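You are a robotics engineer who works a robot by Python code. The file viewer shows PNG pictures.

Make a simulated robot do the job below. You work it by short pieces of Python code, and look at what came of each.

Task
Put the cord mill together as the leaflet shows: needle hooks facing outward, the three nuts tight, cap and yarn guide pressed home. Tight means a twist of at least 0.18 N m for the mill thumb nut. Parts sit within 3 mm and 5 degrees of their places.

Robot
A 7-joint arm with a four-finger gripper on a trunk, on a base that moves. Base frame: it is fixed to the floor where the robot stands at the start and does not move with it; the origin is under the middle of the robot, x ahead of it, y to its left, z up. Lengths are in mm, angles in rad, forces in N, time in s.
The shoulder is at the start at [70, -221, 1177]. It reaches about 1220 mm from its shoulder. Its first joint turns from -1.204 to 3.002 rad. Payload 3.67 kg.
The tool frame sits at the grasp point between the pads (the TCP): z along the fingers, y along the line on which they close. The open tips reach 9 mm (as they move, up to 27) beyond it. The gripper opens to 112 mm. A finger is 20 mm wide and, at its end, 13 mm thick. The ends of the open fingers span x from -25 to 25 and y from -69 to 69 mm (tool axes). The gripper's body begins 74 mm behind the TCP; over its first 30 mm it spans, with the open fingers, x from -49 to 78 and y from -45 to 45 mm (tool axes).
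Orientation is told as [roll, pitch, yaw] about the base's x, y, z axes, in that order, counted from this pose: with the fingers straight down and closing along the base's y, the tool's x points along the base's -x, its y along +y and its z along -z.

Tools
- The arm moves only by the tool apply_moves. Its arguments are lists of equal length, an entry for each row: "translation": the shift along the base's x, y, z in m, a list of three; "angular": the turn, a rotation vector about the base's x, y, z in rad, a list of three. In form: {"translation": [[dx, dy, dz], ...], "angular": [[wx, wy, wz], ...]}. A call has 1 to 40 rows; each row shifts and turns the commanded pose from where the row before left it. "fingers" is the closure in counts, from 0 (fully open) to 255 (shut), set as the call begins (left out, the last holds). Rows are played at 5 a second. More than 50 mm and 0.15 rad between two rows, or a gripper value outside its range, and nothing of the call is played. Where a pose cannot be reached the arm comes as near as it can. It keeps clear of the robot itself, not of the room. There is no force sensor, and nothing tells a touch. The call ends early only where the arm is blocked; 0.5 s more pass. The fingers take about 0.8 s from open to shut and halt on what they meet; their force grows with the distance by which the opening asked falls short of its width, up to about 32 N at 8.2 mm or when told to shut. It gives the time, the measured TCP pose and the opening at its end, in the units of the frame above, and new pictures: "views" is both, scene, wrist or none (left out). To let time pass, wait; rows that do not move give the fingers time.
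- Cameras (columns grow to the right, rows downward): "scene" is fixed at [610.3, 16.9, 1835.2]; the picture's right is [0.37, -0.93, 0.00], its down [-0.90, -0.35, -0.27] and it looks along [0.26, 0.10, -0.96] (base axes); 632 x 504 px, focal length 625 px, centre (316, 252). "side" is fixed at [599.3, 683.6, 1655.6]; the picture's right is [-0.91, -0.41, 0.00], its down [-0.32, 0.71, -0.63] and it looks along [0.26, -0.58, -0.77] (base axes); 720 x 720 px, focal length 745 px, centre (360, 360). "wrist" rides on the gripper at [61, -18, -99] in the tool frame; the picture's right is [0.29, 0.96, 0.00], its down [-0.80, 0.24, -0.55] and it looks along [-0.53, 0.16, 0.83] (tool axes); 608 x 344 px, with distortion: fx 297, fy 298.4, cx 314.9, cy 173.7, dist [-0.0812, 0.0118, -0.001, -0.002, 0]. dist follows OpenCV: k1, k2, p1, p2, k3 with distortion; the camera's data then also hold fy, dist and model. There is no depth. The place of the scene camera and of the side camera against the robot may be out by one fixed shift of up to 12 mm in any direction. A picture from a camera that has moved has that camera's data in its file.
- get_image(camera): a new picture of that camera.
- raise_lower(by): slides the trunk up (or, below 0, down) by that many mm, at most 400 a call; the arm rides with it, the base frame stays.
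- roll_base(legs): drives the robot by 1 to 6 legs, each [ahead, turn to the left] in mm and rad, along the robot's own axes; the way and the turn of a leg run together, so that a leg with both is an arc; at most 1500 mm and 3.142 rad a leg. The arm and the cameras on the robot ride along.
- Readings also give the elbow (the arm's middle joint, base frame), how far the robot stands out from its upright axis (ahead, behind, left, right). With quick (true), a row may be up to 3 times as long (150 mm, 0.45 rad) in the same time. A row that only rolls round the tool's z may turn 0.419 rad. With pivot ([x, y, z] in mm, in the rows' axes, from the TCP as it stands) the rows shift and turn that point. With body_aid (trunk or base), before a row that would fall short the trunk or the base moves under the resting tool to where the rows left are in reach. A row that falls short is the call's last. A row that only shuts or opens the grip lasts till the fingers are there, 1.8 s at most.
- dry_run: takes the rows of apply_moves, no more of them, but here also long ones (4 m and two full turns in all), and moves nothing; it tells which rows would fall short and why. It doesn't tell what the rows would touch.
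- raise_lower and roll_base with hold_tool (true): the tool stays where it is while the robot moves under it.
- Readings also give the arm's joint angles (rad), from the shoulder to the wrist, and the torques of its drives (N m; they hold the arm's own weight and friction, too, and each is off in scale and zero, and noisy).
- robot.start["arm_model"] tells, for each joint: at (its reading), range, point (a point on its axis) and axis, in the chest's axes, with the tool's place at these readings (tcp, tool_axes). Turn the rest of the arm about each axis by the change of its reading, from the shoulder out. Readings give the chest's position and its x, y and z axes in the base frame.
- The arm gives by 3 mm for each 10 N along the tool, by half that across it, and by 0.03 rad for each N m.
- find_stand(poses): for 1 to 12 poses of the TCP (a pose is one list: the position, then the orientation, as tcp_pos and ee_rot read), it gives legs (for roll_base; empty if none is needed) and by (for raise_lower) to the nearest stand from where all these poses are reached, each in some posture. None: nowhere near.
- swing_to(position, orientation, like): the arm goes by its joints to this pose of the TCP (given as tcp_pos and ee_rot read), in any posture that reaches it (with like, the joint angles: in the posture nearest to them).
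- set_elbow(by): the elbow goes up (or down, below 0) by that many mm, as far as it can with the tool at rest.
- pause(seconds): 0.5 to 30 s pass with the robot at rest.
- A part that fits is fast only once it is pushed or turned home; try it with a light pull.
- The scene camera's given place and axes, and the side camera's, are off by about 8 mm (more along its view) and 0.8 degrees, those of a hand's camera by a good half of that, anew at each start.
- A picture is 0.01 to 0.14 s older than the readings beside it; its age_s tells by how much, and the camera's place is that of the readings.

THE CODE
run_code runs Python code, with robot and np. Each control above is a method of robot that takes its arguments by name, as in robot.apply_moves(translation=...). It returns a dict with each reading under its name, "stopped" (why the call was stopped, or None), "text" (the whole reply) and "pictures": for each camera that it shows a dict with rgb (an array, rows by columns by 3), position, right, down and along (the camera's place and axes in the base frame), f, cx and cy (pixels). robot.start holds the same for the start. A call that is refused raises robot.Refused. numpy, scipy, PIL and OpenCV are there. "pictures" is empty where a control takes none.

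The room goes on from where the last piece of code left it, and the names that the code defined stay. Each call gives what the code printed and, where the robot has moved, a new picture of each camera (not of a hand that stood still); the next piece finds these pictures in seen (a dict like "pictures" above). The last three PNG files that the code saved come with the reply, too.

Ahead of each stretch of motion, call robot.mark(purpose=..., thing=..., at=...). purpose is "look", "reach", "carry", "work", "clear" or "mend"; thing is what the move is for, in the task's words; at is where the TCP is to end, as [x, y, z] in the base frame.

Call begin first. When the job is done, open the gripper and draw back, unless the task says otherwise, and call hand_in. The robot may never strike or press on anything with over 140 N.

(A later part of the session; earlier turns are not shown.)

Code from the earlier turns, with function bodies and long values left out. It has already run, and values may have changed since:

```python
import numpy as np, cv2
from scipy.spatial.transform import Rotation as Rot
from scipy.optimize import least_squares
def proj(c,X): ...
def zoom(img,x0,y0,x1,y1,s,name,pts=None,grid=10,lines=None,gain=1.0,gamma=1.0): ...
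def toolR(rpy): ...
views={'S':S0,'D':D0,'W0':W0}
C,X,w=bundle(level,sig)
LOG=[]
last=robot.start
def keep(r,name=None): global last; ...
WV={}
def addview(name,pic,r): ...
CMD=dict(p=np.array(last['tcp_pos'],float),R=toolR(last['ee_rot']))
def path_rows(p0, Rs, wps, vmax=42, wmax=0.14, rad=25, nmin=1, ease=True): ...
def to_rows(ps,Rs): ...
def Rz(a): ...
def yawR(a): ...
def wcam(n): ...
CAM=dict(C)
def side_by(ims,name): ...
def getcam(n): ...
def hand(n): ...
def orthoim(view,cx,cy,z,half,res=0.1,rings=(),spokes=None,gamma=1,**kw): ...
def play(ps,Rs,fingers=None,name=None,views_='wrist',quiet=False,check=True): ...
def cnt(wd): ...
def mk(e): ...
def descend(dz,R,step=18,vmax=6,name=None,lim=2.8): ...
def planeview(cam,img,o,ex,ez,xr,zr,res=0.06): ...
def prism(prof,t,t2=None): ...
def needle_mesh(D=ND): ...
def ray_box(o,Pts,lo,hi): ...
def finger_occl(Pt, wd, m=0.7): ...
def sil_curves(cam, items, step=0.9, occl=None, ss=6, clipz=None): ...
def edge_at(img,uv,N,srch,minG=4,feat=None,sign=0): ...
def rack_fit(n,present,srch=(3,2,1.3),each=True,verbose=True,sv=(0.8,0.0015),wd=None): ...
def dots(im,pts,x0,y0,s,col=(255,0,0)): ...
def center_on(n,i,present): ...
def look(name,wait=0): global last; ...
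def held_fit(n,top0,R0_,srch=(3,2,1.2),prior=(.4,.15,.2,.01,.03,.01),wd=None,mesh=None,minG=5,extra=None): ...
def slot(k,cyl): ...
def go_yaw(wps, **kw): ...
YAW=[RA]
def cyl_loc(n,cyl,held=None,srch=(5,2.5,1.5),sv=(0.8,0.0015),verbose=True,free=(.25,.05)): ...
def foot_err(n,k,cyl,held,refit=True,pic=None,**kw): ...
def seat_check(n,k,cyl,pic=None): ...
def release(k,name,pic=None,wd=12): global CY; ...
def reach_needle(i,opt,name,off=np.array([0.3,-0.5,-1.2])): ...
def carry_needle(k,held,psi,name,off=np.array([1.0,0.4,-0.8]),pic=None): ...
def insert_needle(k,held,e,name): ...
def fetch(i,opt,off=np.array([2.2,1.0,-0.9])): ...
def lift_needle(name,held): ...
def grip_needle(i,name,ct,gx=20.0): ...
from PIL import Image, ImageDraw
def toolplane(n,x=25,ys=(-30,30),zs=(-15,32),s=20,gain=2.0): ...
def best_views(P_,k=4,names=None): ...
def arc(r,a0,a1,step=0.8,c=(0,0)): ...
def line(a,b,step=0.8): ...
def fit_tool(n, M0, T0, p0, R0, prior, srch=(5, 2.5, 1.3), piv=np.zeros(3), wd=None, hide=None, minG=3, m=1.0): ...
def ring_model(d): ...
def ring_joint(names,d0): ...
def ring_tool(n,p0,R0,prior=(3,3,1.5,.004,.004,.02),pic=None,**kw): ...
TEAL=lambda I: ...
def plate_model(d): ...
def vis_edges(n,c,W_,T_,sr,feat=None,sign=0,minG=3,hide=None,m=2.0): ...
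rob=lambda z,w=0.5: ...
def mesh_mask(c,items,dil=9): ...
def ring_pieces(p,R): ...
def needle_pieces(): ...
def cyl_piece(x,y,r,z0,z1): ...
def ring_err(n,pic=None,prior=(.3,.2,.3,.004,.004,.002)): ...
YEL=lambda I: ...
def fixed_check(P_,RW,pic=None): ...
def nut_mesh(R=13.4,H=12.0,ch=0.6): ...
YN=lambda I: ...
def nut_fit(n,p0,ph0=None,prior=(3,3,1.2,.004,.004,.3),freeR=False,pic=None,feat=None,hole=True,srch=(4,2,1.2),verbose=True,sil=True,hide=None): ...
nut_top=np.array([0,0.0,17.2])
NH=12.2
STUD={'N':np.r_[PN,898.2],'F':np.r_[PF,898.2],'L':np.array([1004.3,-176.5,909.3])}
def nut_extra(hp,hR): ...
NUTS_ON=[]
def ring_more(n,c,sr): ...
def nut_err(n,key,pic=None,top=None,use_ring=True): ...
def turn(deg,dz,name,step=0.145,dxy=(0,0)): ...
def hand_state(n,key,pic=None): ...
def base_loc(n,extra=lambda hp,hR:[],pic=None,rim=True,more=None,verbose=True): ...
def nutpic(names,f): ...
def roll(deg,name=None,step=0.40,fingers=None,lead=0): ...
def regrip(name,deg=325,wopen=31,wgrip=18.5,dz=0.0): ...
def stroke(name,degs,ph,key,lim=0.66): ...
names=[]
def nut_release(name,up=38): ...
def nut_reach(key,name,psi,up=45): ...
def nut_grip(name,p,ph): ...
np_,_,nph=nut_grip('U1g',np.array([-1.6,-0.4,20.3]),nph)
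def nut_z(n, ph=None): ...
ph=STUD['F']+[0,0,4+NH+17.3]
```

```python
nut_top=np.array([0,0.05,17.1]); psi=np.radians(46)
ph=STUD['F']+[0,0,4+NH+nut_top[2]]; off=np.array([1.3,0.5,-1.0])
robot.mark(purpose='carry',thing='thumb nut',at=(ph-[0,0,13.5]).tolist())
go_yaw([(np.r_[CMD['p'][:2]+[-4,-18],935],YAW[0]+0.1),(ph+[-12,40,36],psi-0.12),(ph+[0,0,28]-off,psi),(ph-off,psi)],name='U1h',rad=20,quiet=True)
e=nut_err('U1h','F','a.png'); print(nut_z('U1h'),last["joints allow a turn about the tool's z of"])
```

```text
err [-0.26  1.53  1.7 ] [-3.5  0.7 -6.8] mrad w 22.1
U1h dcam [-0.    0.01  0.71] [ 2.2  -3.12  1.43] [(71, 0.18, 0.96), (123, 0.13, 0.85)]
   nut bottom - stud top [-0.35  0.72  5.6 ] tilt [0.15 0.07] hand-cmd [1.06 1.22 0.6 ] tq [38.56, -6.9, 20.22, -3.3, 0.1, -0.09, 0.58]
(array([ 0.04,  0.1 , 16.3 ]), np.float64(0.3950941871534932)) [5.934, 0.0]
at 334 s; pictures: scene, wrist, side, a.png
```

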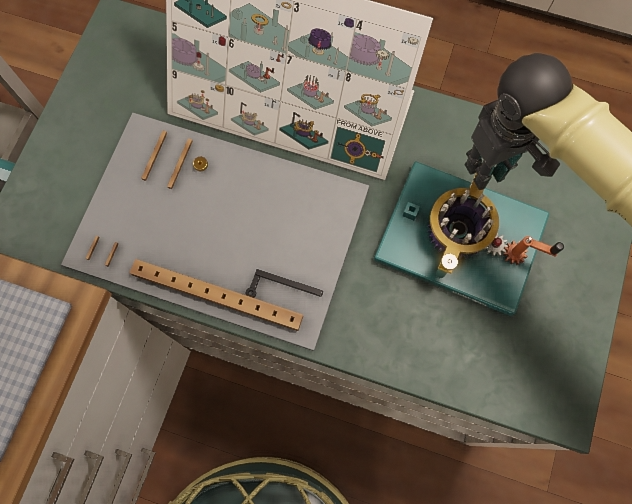

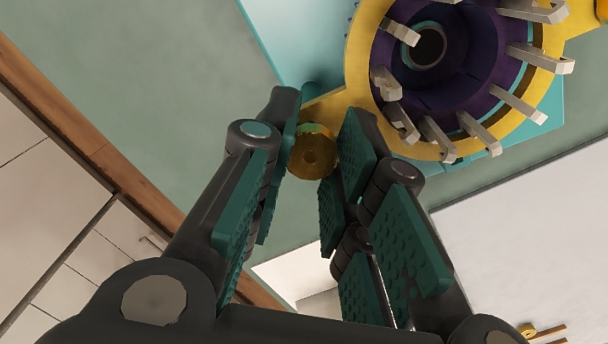

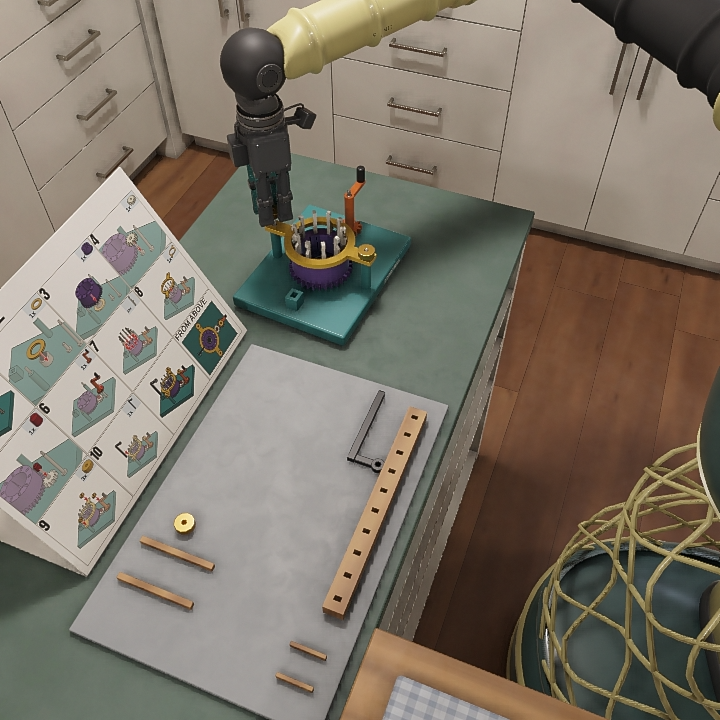

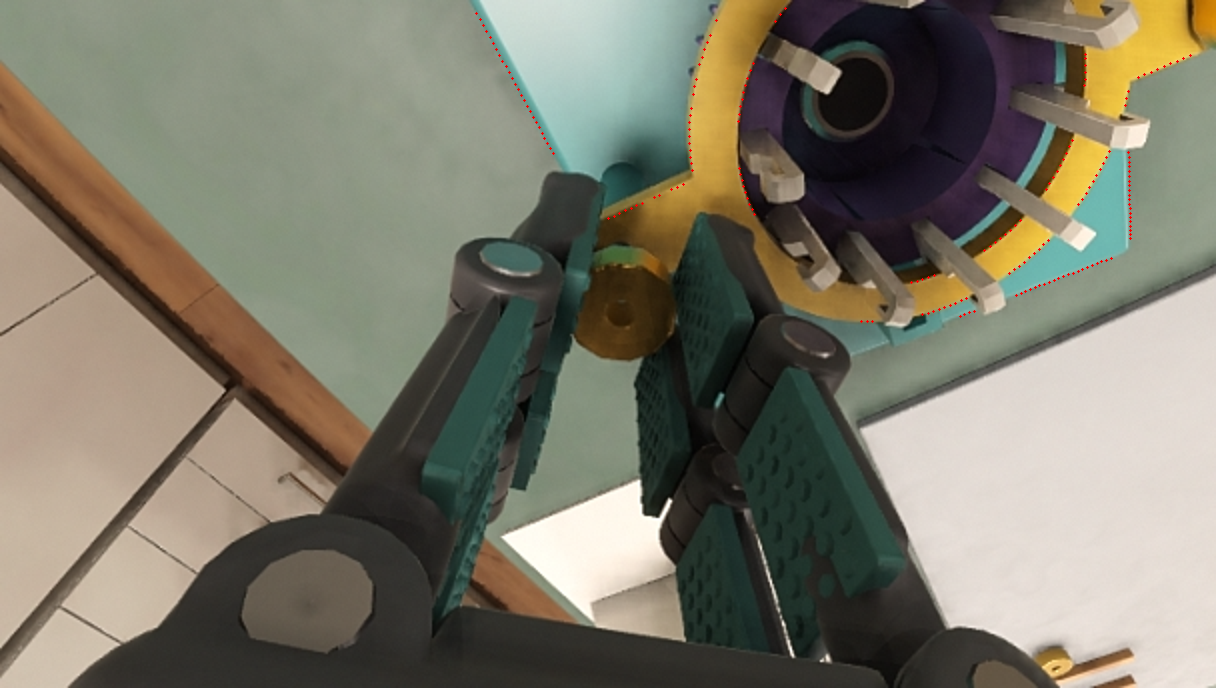

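```python
def nut_on(key,name,e,depth=-9.3):
    R=CMD['R']
    for it in range(3):
        if np.linalg.norm(e[:2])<0.75 and e[2]<3: break
        p=CMD['p']-np.r_[e[:2]*0.8,e[2]-1.5]; play([p],[R],name=name+'h%d'%it,quiet=True); e=nut_err(name+'h%d'%it,key)
    p=CMD['p']-np.r_[e[:2]*0.6,0]
    play([p+[0,0,-0.5],p+[0,0,-e[2]-1],p+[0,0,-e[2]-3.2]],[R]*3,name=name+'i',quiet=True); e=nut_err(name+'i',key); print(nut_z(name+'i'))
    if e[2]>-2.0: print('NOT ON'); return False,e
    p=CMD['p']-np.r_[e[:2]*0.5,0]; d=depth-1.3-e[2]
    play([p+[0,0,d*t] for t in(.3,.65,.9,1)],[R]*4,name=name+'j',quiet=True); e=nut_err(name+'j',key); print(nut_z(name+'j')); nutpic([name+'i',name+'j'],'b.png')
    return e[2]<depth+1.3,e
nut_top=np.array([0,0.05,16.7]); ok,e=nut_on('F','U1',e+[0,0,0.4]); print(ok)
```

```text
err [ 1.66  2.41 -1.  ] [-2.2  2.1 -6.9] mrad w 22.1
U1h0 dcam [1.06 0.53 0.75] [ 2.   -3.73  1.96] [(70, 0.11, 0.96), (127, 0.1, 0.88)]
   nut bottom - stud top [0.47 0.14 0.5 ] tilt [0.18 0.01] hand-cmd [ 1.62  1.19 -0.4 ] tq [37.81, -5.97, 20.74, -3.01, 0.24, -0.29, 0.48]
  err [-0.76  1.39 -0.6 ] [-2.1 -0.7 -6.9] mrad w 22.1
U1i dcam [-1.17 -0.36  1.12] [ 1.51 -1.19  1.64] [(64, 0.12, 1.0), (119, 0.12, 0.93)]
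   nut bottom - stud top [-0.17 -0.11 -3.7 ] tilt [ 0.02 -0.02] hand-cmd [ 1.18  1.01 -0.9 ] tq [36.27, -4.62, 20.1, -2.33, 0.39, 0.16, 0.42]
(array([ 0.04,  0.06, 16.3 ]), np.float64(-0.053036013671956796))
  err [-0.04  2.14 -0.3 ] [-0.   1.4 -7.9] mrad w 22.1
U1j dcam [-0.32  0.18  0.01] [ 0.83 -1.95  2.59] [(57, 0.16, 0.96), (114, 0.11, 0.89)]
   nut bottom - stud top [  0.2    0.22 -10.26] tilt [ 0.08 -0.16] hand-cmd [ 1.49  1.21 -0.56] tq [36.9, -4.89, 20.21, -3.88, -0.31, -0.18, 0.45]
(array([ 0.05,  0.07, 15.79]), np.float64(-0.056237608106906804))
True
at 336 s; pictures: scene, wrist, side, b.png
```

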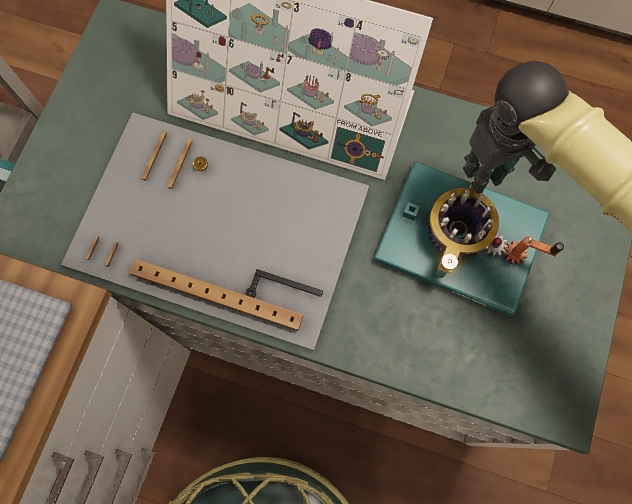

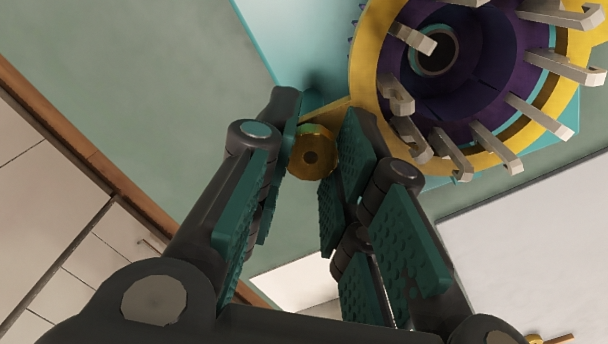

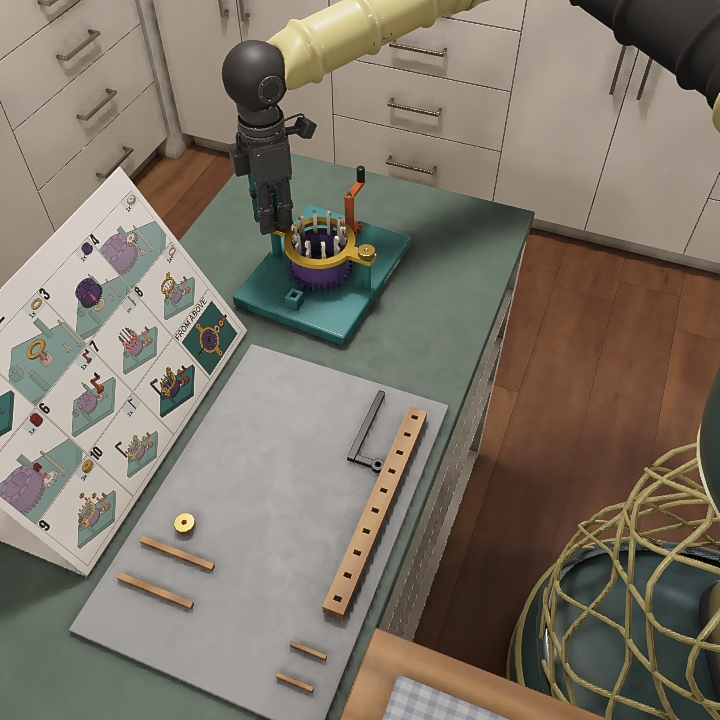

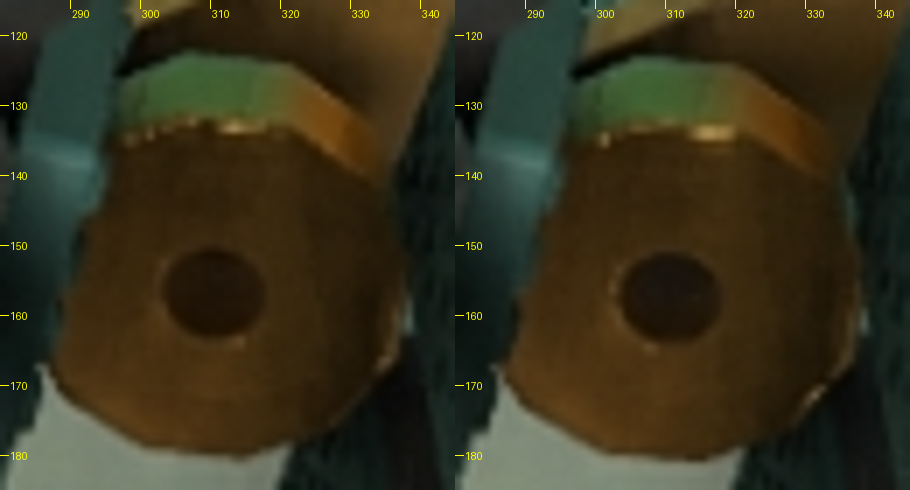

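```python
def screw(deg,dz,name,step=0.33,fingers=None,lead=0,dxy=(0,0),nfeed=4):
    # a few slow rows that also feed along the stud, then pure rolling rows
    a=np.radians(deg); s=np.sign(a); first=[0.14*s]*nfeed if (dz or any(dxy)) else [0.16*s]; rest=a-sum(first); n=int(np.ceil(abs(rest)/step+0.5)); w=np.ones(n); w[-1]=0.5
    an=[0]*lead+first+list(rest*w/w.sum()); tr=[[0,0,0]]*lead+[[dxy[0]/nfeed/1000,dxy[1]/nfeed/1000,dz/nfeed/1000] if (dz or any(dxy)) else [0,0,0]]*len(first)+[[0,0,0]]*n; an=[[0,0,float(x)] for x in an]
    t=robot.dry_run(translation=tr,angular=an)['text']
    if not t.startswith('every row is in reach'): raise RuntimeError(t)
    kw={} if fingers is None else {'fingers':int(fingers)}
    r=robot.apply_moves(translation=tr,angular=an,views='wrist',**kw); CMD['R']=Rz(a)@CMD['R']; CMD['p']=CMD['p']+[dxy[0],dxy[1],dz]; YAW[0]+=a; keep(r,name); LOG[-1][1]['cmd']=(CMD['p'].copy(),CMD['R'].copy())
    addview(name,r['pictures']['wrist'],r); WV[name]['cmd']=(CMD['p'].copy(),CMD['R'].copy())
    if r['stopped'] or any('out of reach' in k for k in r): print(r['text']); raise RuntimeError('stopped')
    er=Rot.from_matrix(toolR(r['ee_rot'])@CMD['R'].T).as_rotvec()
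    print('  screw to',round(np.degrees(YAW[0]),1),'err',(np.array(r['tcp_pos'])-CMD['p']).round(1),(er*1000).round(1),'w',r['grip_width'],'tq7',r['joint torques'][6],'q7',r['joint angles'][6]); return r
robot.mark(purpose='work',thing='thumb nut',at=(CMD['p']-[0,0,2]).tolist())
screw(-325,-1.2,'U1t0'); e=hand_state('U1t0','F'); print(nut_z('U1t0')); nutpic(['U1j','U1t0','U0t2'],'b.png')
```

```text
screw to -279.0 err [0.9 0.8 0.6] [ 2.  -0.3 -6.7] w 22.1 tq7 0.47 q7 2.731
U1t0 dcam [ 0.75  0.05 -0.27] [-0.99 -2.96 -0.78] [(62, 0.18, 0.94), (144, 0.1, 0.84)]
   nut bottom - stud top [  0.15   0.09 -11.42] tilt [ 0.16 -0.08] hand-cmd [ 1.5   1.14 -0.52] tq [35.95, -6.46, 18.4, -4.5, -0.32, 0.1, 0.47]
   yaw -279.0 lag mrad -7.3 left [0.175, -5.585] w 22.1
(array([ 0.04,  0.23, 15.91]), np.float64(-0.0277156429635199))
at 340 s; pictures: scene, wrist, side, b.png
```

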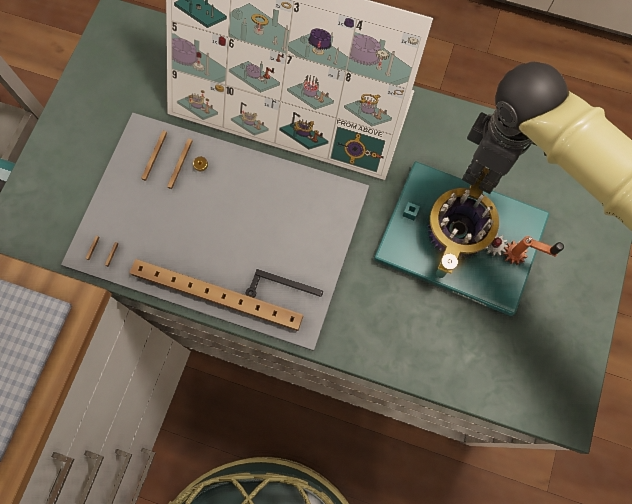

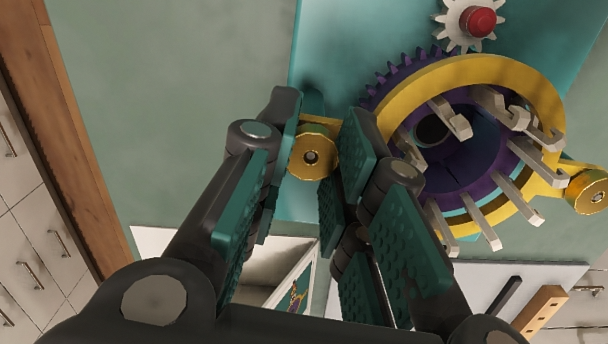

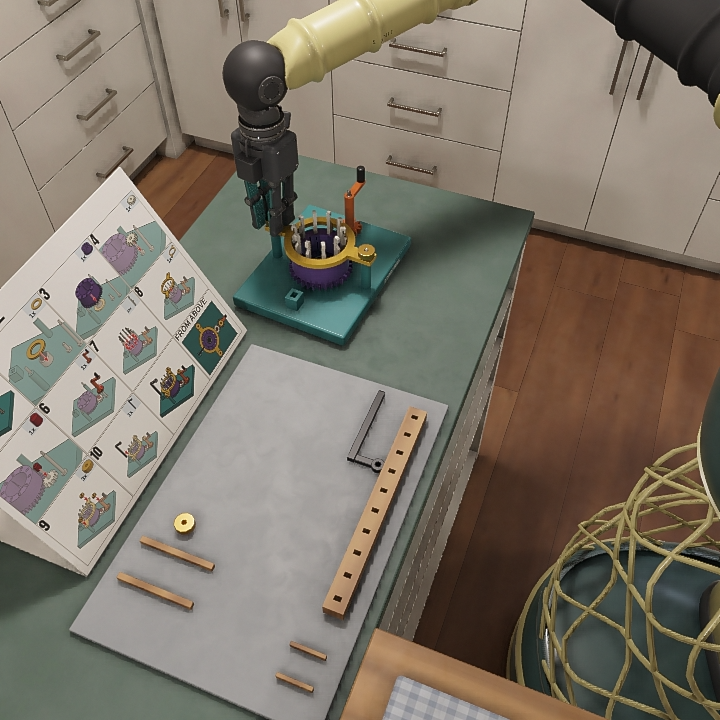

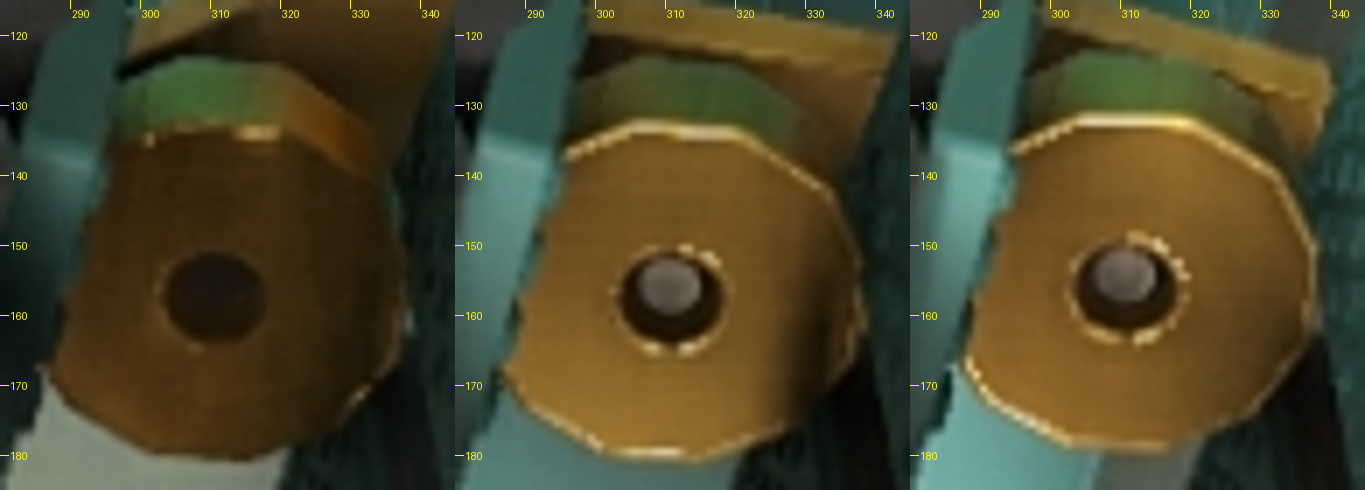

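```python
def restroke(name,key,deg=325,back=325,up=0.0,down=-0.9):
    screw(back,up,name+'b',step=0.41,fingers=cnt(31),lead=2,nfeed=1)
    p,_,ph=nut_fit(name+'b',nut_top,None,prior=(1.5,1,.6,.004,.004,.3))
    e=nut_err(name+'b',key); assert np.linalg.norm(e[:2])<2.2
    d=-e[:2]*0.6*(np.linalg.norm(e[:2])>0.6)
    screw(-deg,down,name+'t',fingers=255,lead=2,dxy=d,nfeed=2); e=hand_state(name+'t',key); print(nut_z(name+'t')); return e
e=restroke('U1s1','F',up=1.0)
if last['joint torques'][6]<0.62: e=restroke('U1s2','F',up=0.3)
nutpic([n for n in('U1t0','U1s1t','U1s2t','U0t5','U0d2') if n in views],'b.png')
```

```text
screw to 46.0 err [ 0.9  0.6 -0.7] [ 4.2  4.3 -0.9] w 30.4 tq7 0.56 q7 -2.95
U1s1b nut top in tool [ 0.1  -0.12 15.15] tilt [ 0.41 -3.92] phase 1.3 dims [ 0.    0.   -0.04] (285, 0.12, 0.89)
U1s1b dcam [ 0.56 -0.49  0.01] [ 0.84 -2.57  0.89] [(57, 0.15, 0.89), (110, 0.11, 0.96)]
   nut bottom - stud top [ -0.05   0.39 -11.5 ] tilt [ 0.33 -0.42] hand-cmd [ 1.37  1.25 -1.6 ] tq [38.07, -6.33, 19.64, -2.71, 0.17, -0.09, 0.56]
  screw to -279.0 err [ 0.3  1.  -2.1] [-0.8  1.1 -5.7] w 22.6 tq7 0.44 q7 2.73
U1s1t dcam [0.07 0.75 1.21] [-0.67 -2.41 -1.31] [(63, 0.2, 0.9), (145, 0.1, 0.9)]
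   nut bottom - stud top [  0.14  -0.23 -13.25] tilt [0.15 0.08] hand-cmd [ 1.48  0.91 -2.44] tq [40.17, -6.4, 21.63, -4.79, -0.55, -0.09, 0.44]
   yaw -279.0 lag mrad -5.2 left [0.175, -5.585] w 22.6
(array([ 0.03,  0.11, 14.47]), np.float64(0.027497775973948015))
  screw to 46.0 err [ 1.6  0.9 -1.1] [ 2.   6.4 -0.9] w 31.3 tq7 0.48 q7 -2.951
U1s2b nut top in tool [-0.23  1.08 14.83] tilt [-1.16 -3.  ] phase 7.7 dims [ 0.    0.   -0.11] (292, 0.12, 0.93)
U1s2b dcam [-0.3  -0.59 -0.15] [ 0.41 -1.56  0.45] [(54, 0.2, 0.69), (108, 0.11, 0.93)]
   nut bottom - stud top [  0.59  -1.02 -12.44] tilt [ 0.2  -0.23] hand-cmd [ 1.95 -0.06 -1.94] tq [37.9, -6.9, 20.3, -2.37, 0.06, -0.14, 0.48]
  screw to -279.0 err [0.1 1.2 0.6] [-1.3  4.3 -4.7] w 23.4 tq7 0.55 q7 2.728
U1s2t dcam [0.03 0.2  0.85] [-0.64 -2.37 -1.63] [(63, 0.19, 0.84), (146, 0.1, 0.96)]
   nut bottom - stud top [  0.06   0.13 -13.25] tilt [0.38 0.02] hand-cmd [ 1.87  0.63 -1.85] tq [35.49, -8.79, 18.56, -2.2, 0.95, 0.08, 0.55]
   yaw -279.0 lag mrad -2.2 left [0.175, -5.585] w 23.4
(array([ 0.02,  0.1 , 15.65]), np.float64(0.14412976233392538))
at 358 s; pictures: scene, wrist, side
```

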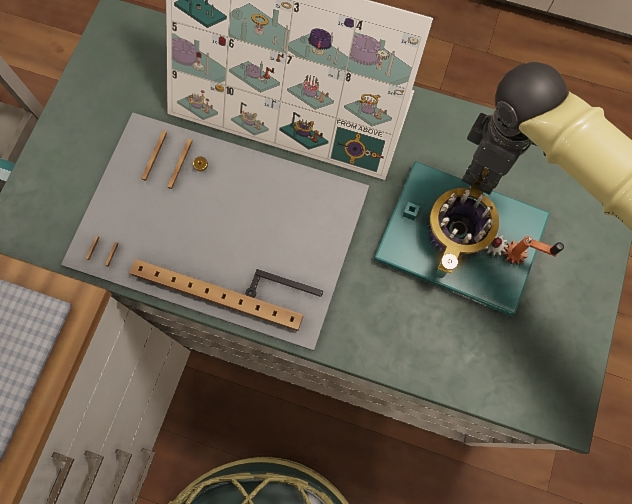

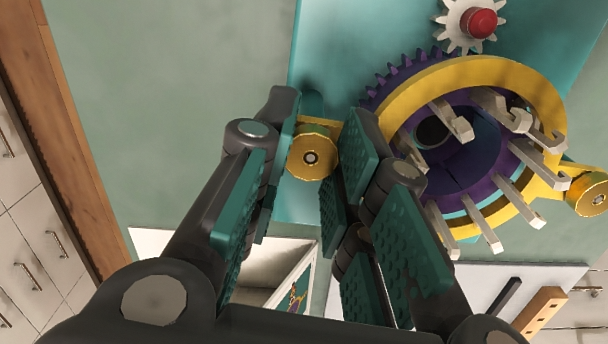

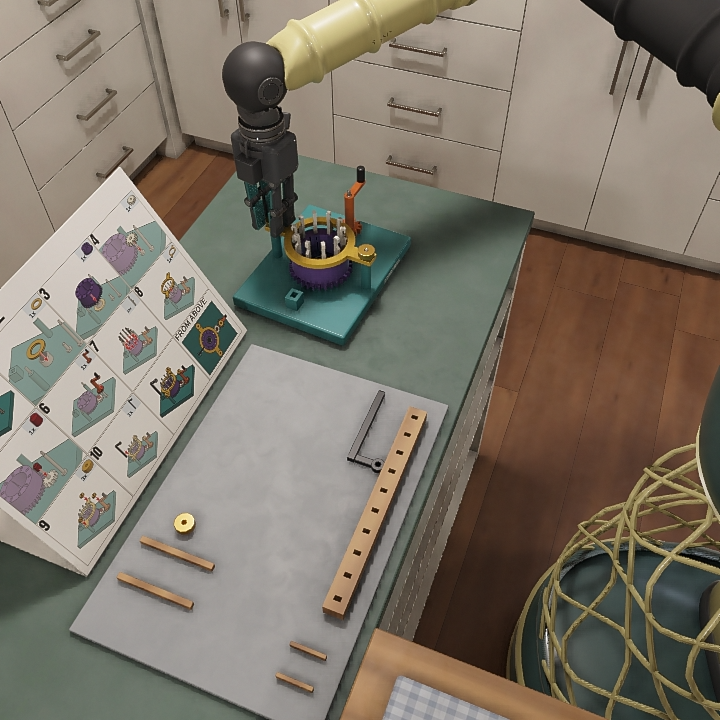

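```python
def tighten(name,key,steps,idle=0.46,goal=0.31):
    names=[]
    for j,d in enumerate(steps):
        n=name+'%d'%j; roll(-d,n,step=0.2); names.append(n); hand_state(n,key); print('   ',nut_z(n))
        if last['joint torques'][6]-idle>goal: break
    nutpic(names[-3:],'b.png')
e=restroke('U1s3','F',deg=200,up=1.8,down=-0.4)
if last['joint torques'][6]<0.78: tighten('U1f','F',[40,30,25,25])
```

```text
screw to 46.0 err [ 0.4  1.3 -0.5] [2.1 2.2 3.1] w 31.7 tq7 0.66 q7 -2.95
U1s3b nut top in tool [ 0.28 -0.35 17.22] tilt [-0.31 -3.2 ] phase 12.7 dims [-0.    0.   -0.08] (292, 0.12, 0.93)
U1s3b dcam [-1.32  0.27  0.96] [ 2.13 -0.94 -0.97] [(58, 0.11, 0.9), (109, 0.11, 0.91)]
   nut bottom - stud top [ -0.2    0.47 -10.77] tilt [ 0.11 -0.31] hand-cmd [ 1.47  0.78 -1.17] tq [36.54, -5.17, 19.91, -2.73, 0.14, -0.11, 0.66]
  screw to -154.0 err [ 0.9  0.4 -1.9] [-4.  -0.9  6.8] w 22.3 tq7 0.74 q7 0.541
U1s3t dcam [-0.13 -0.77  0.93] [-0.41  0.75  2.58] [(98, 0.1, 1.0), (106, 0.12, 0.93)]
   nut bottom - stud top [  0.3    0.25 -11.85] tilt [0.04 0.26] hand-cmd [ 1.87  0.92 -1.84] tq [37.49, -6.76, 19.37, -2.23, 0.28, -0.23, 0.74]
   yaw -154.0 lag mrad 8.1 left [2.443, -3.491] w 22.3
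(array([ 0.02, -0.08, 16.95]), np.float64(0.19514069965756148))
  roll to -194.0 err [ 1.   0.3 -1.9] [-4.6  2.2 12.8] w 22.3 tq7 0.79 q7 1.23
U1f0 dcam [0.01 0.38 0.2 ] [ 0.28 -0.79  0.63] [(96, 0.11, 0.96), (8, 0.05, 1.0)]
   nut bottom - stud top [  0.88  -0.15 -11.17] tilt [0.21 0.28] hand-cmd [ 2.57  0.54 -1.17] tq [38.43, -5.69, 19.65, -1.68, 0.9, 0.03, 0.79]
   yaw -194.0 lag mrad 16.7 left [1.745, -4.189] w 22.3
    (array([ 0.03,  0.02, 16.95]), np.float64(0.20191423272811584))
at 368 s; pictures: scene, wrist, side, b.png
```

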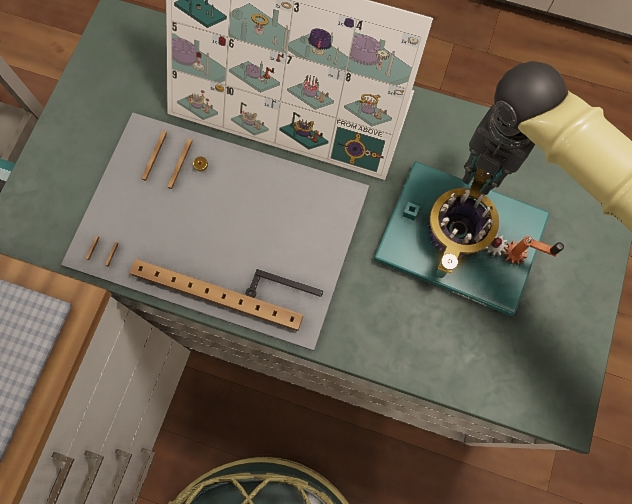

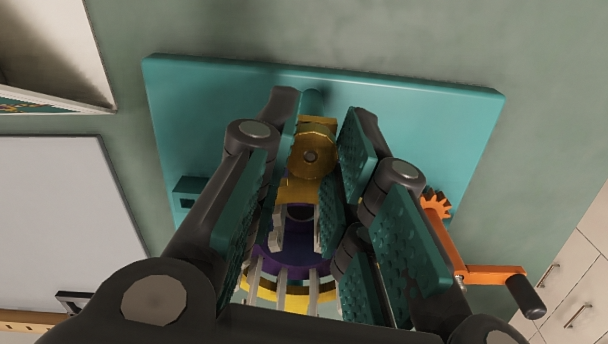

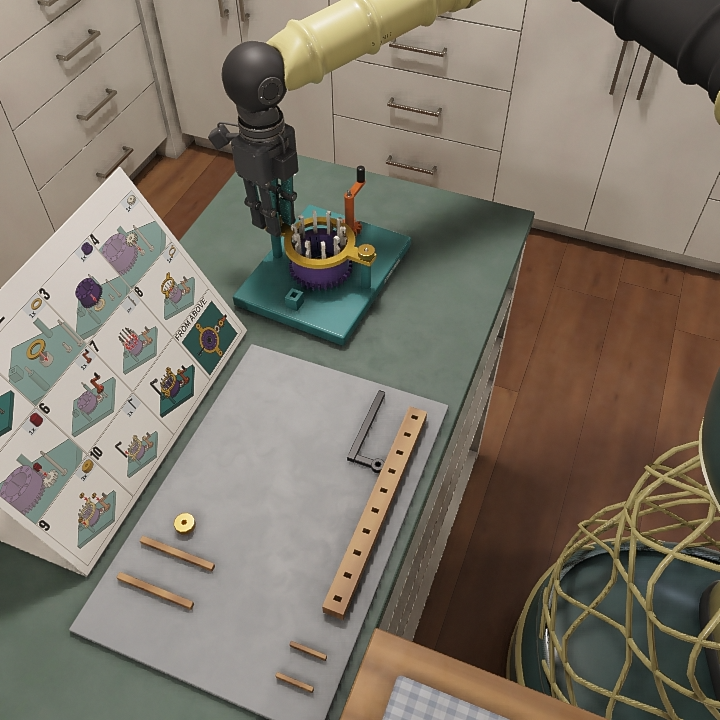

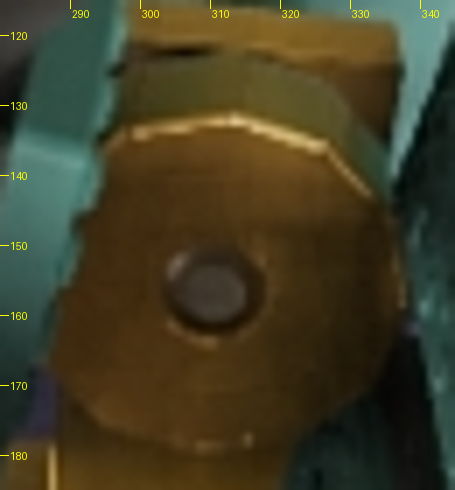

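```python
tighten('U1g_','F',[20])
kn=np.array([[1003,-218,926],[1003,-218,899],[1004.3,-176.5,909.3]])
bv=best_views(kn,40,[n for n in views if n[0] in 'NRU']); print(bv)
ims=[]
for n in ['N1h','N5h','N4k','N8h','U1f0']:
    c=getcam(n); u,v=proj(c,np.array([1003.5,-200,908]))[0].astype(int); u0=int(np.clip(u-75,0,458)); v0=int(np.clip(v-60,0,224)); ims.append(zoom(views[n]['rgb'],u0,v0,u0+150,v0+120,5,None,grid=10))
side_by(ims[1:3],'a.png'); side_by(ims[3:],'c.png')
```

```text
roll to -214.0 err [ 0.8  0.3 -2. ] [-1.4 -0.3 11.8] w 22.3 tq7 0.94 q7 1.581
U1g_0 dcam [-0.52 -0.27 -1.04] [ 0.28 -1.17  0.72] [(86, 0.11, 0.88), (22, 0.12, 0.86)]
   nut bottom - stud top [  0.57  -0.18 -11.19] tilt [0.1  0.16] hand-cmd [ 2.22  0.44 -1.19] tq [35.99, -5.71, 18.61, -1.58, 1.15, -0.04, 0.94]
   yaw -214.0 lag mrad 11.9 left [1.396, -4.538] w 22.3
    (array([ 0.  ,  0.03, 17.03]), np.float64(0.20671422212475113))
[(124, 'N4i'), (126, 'N4k'), (130, 'N4a0'), (130, 'N4h'), (145, 'N5j'), (166, 'N5i'), (168, 'N5k'), (170, 'N5h')]
at 369 s; pictures: scene, wrist, side, b.png, a.png, c.png
```

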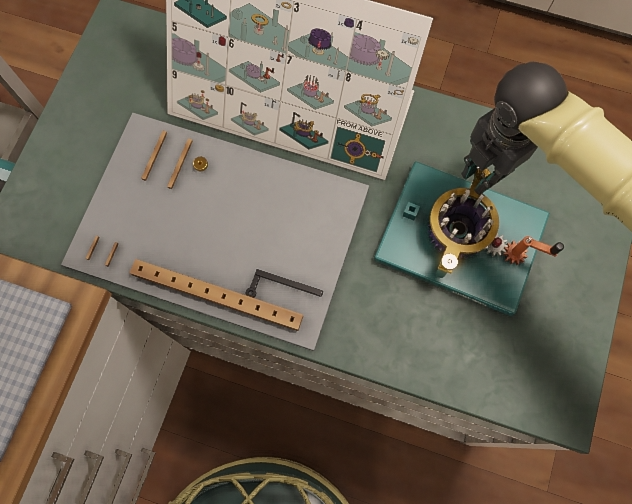

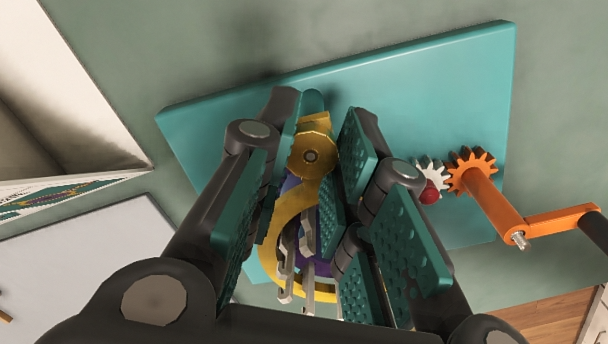

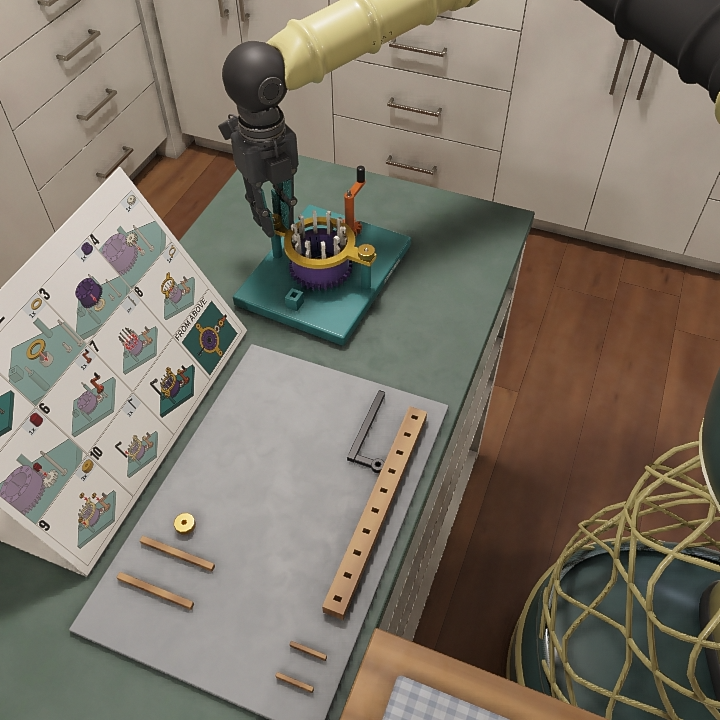

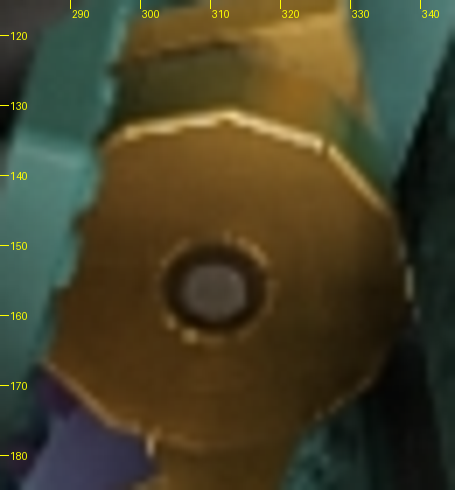

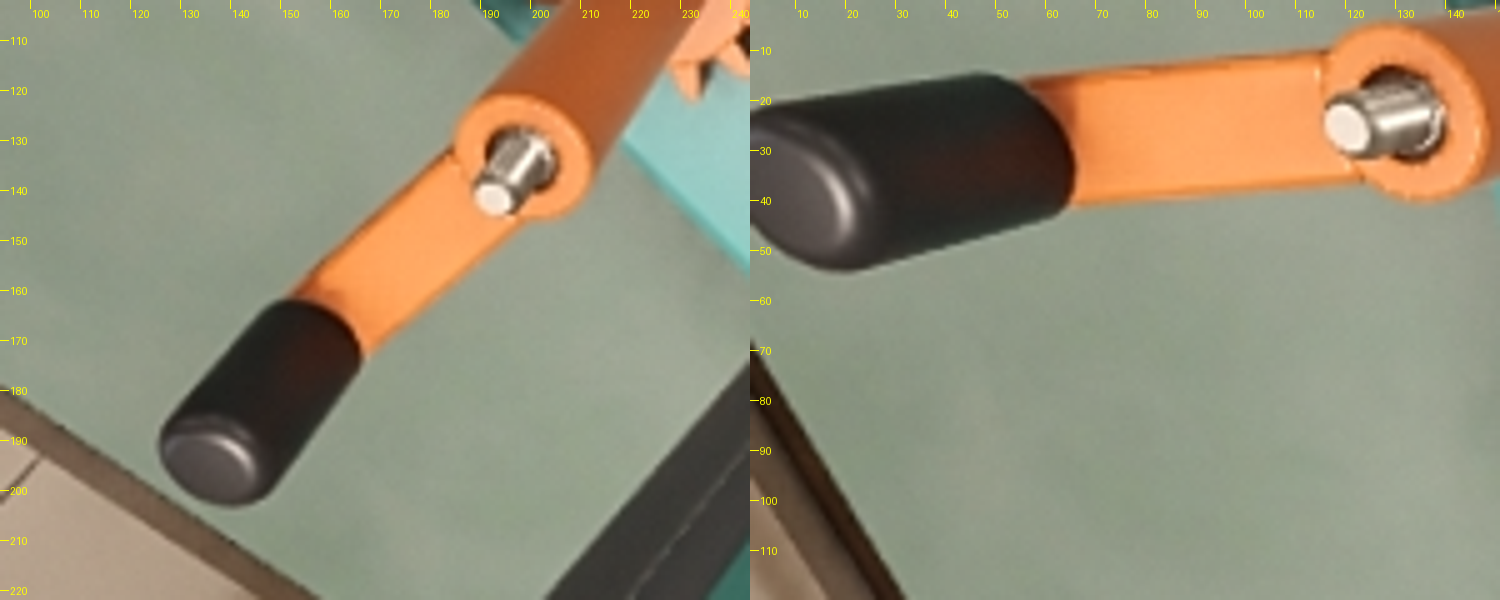

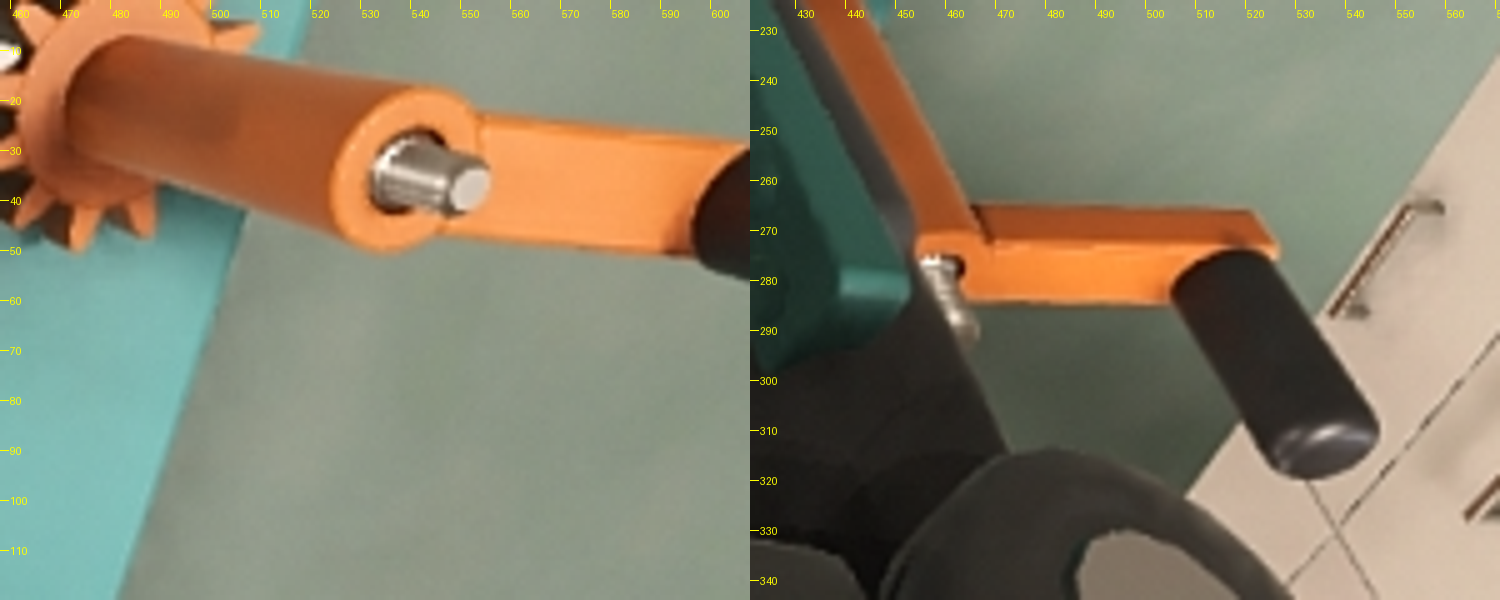

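```python
def knob_fit(names,x0):
    x=np.array(x0,float)
    def mesh(x):
        a=np.arange(36)*np.pi/18; r,zt=x[2],x[3]; rings=[(r-2.2,zt),(r-0.65,zt-0.65),(r,zt-2.2),(r,902)]
        P_=np.array([(x[0]+q*np.cos(t),x[1]+q*np.sin(t),z) for q,z in rings for t in a]); E_=[(j*36+i,j*36+(i+1)%36) for j in range(3) for i in range(36)]+[(72+i,108+i) for i in range(36)]
        return P_,E_
    for sr in(5,3,1.5):
        D_=[]
        for n in names:
            c=getcam(n); (M,N),=sil_curves(c,[([mesh(x)],np.zeros(3),np.eye(3))],step=0.7); e,ok=edge_at(views[n]['rgb'],proj(c,M),N,sr,minG=6); D_.append((c,M[ok],N[ok],e[ok]))
        x1=x.copy()
        def W(y,M): return np.c_[y[:2]+(M[:,:2]-x1[:2])*y[2]/x1[2],902+(M[:,2]-902)*(y[3]-902)/(x1[3]-902)]
        s=least_squares(lambda y:np.concatenate([rob(((proj(c,W(y,M))-e)*N).sum(1)/0.3) for c,M,N,e in D_]),x); x=s.x
    print(x,'dist',np.hypot(*(x[:2]-STUD['L'][:2])).round(2),'ang',np.degrees(np.arctan2(*(x[:2]-STUD['L'][:2])[::-1])).round(1),[(len(M),np.median(np.abs(((proj(c,W(x,M))-e)*N).sum(1))).round(2)) for c,M,N,e in D_]); return x
k1=knob_fit(['N4k','N4h','N5h','N5j','N5k'],[1002.9,-218,6.5,926])
k2=knob_fit(['N5h','N5j','N5k','U1f0','U1s3t'],k1)
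ims=[]
for n in['N4k','N5h','N8h','U0h']:
    c=getcam(n); u,v=proj(c,STUD['L']-[0,0,5])[0].astype(int); u0=max(u-25,0); v0=max(v-25,0); im=zoom(views[n]['rgb'],u0,v0,u0+50,v0+50,9,None,grid=1000)
    dots(im,proj(c,STUD['L']+arc(2.3,0,6.28,.5)),u0,v0,9); dots(im,proj(c,STUD['L']-[0,0,10]+arc(8,0,6.28,1)),u0,v0,9,(0,255,0)); dots(im,proj(c,STUD['L']-[0,0,9.3]+arc(4,0,6.28,1)),u0,v0,9,(0,0,255)); ims.append(im)
side_by(ims,'a.png')
```

```text
[1002.66 -218.13    6.88  925.53] dist 41.66 ang -92.3 [(288, np.float64(0.61)), (302, np.float64(0.17)), (268, np.float64(0.72)), (309, np.float64(0.57)), (282, np.float64(0.13))]
numpy/_core/fromnumeric.py:3860: RuntimeWarning: Mean of empty slice.
  return _methods._mean(a, axis=axis, dtype=dtype,
numpy/_core/_methods.py:144: RuntimeWarning: invalid value encountered in scalar divide
  ret = ret.dtype.type(ret / rcount)
[1002.87 -219.1     6.86  924.8 ] dist 42.62 ang -91.9 [(265, np.float64(0.89)), (309, np.float64(0.31)), (264, np.float64(0.1)), (345, np.float64(0.18)), (0, np.float64(nan))]
at 369 s; pictures: a.png
```

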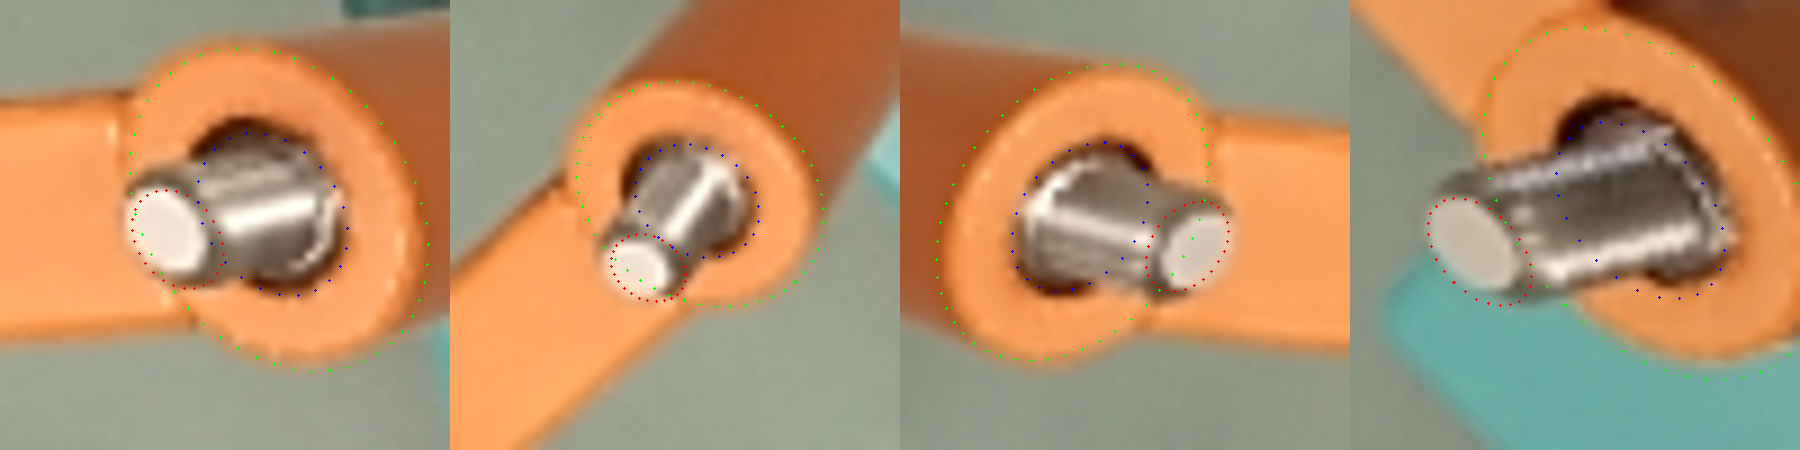

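```python
sc=robot.get_image(camera='scene')['pictures']['scene']['rgb']; sd=robot.get_image(camera='side')['pictures']['side']['rgb']
ims=[orthoim('S',*X['nut1'][:2],814.5,70,res=0.25,rings=(25,30,35,40),img=sc,cam=CAM['S']),orthoim('D',*X['nut1'][:2],814.5,70,res=0.25,rings=(25,30,35,40),img=sd,cam=CAM['D']),orthoim('W5',*X['nut1'][:2],814.5,70,res=0.25,rings=(25,30,35,40))]
side_by(ims,'a.png')
```

```text
at 369 s; pictures: a.png
```

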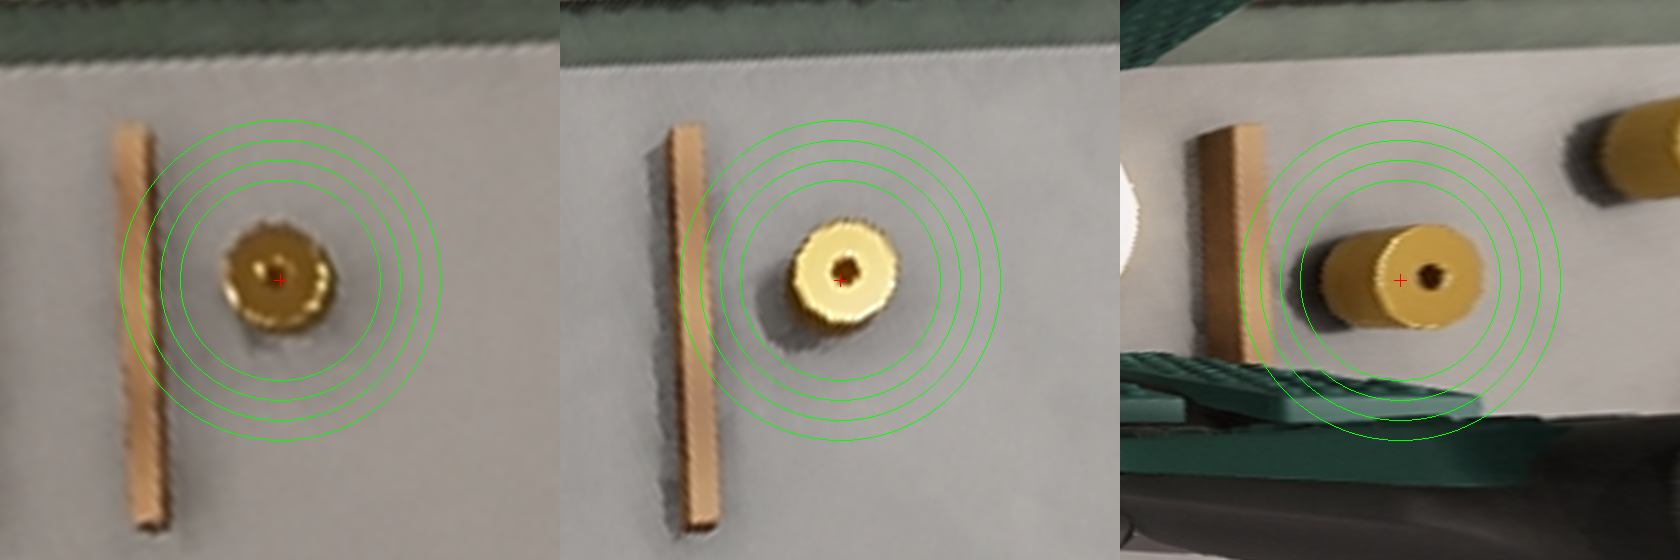

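```python
def nut_reach(key,name,psi,up=45,mid=(0,0),wd=35):
    ptc=np.r_[X[key][:2],818.7+18.2]; off=np.array([0.8,1.0,0.2]); p0=CMD['p'].copy(); y0=YAW[0]
    robot.mark(purpose='reach',thing='thumb nut',at=ptc.tolist())
    d=(ptc-p0)*[1,1,0]; d/=np.linalg.norm(d)
    ps,Rs=path_rows(CMD['p'],CMD['R'],[(p0+[0,0,up+12],yawR(y0)),((p0+ptc)/2*[1,1,0]+[mid[0],mid[1],p0[2]+up+8],yawR((y0+psi)/2)),(ptc-25*d+[0,0,85]-off,yawR(psi-0.06*np.sign(psi-y0))),(ptc+[0,0,36]-off,yawR(psi)),(ptc+[0,0,1.5]-off,yawR(psi))],rad=20)
    play(ps,Rs,name=name,quiet=True); YAW[0]=psi
    CAM[name]=wcam(name); hp,hR=hand(name); p0=hR.T@(X[key]-hp); print('   by readings',p0,X[key][2]-last['tcp_pos'][2])
    return nut_fit(name,p0,prior=(3,3,.8,.004,.004,.3),pic='a.png')
robot.mark(purpose='clear',thing='thumb nut',at=(CMD['p']+[0,0,50]).tolist())
play([CMD['p']],[CMD['R']],fingers=cnt(33),name='U1r',quiet=True); print('idle tq7',last['joint torques'][6]); NUTS_ON.append('F')
np_,_,nph=nut_reach('nut1','U2a',np.radians(-87.5),mid=(-25,-10))
```

```text
err [ 0.21 -0.07 -1.7 ] [ 0.9  3.  -1.2] mrad w 32.4
idle tq7 0.53
  err [-1.6   1.99  0.1 ] [ 1.1 -2.   1.2] mrad w 32.4
   by readings [-1.41  0.26 19.23] -19.526046650343233
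U2a nut top in tool [-2.51  1.27 21.67] tilt [-0.91  0.32] phase 10.2 dims [-0.    0.    0.18] (259, 0.31, 0.68)
at 374 s; pictures: scene, wrist, side, a.png
```

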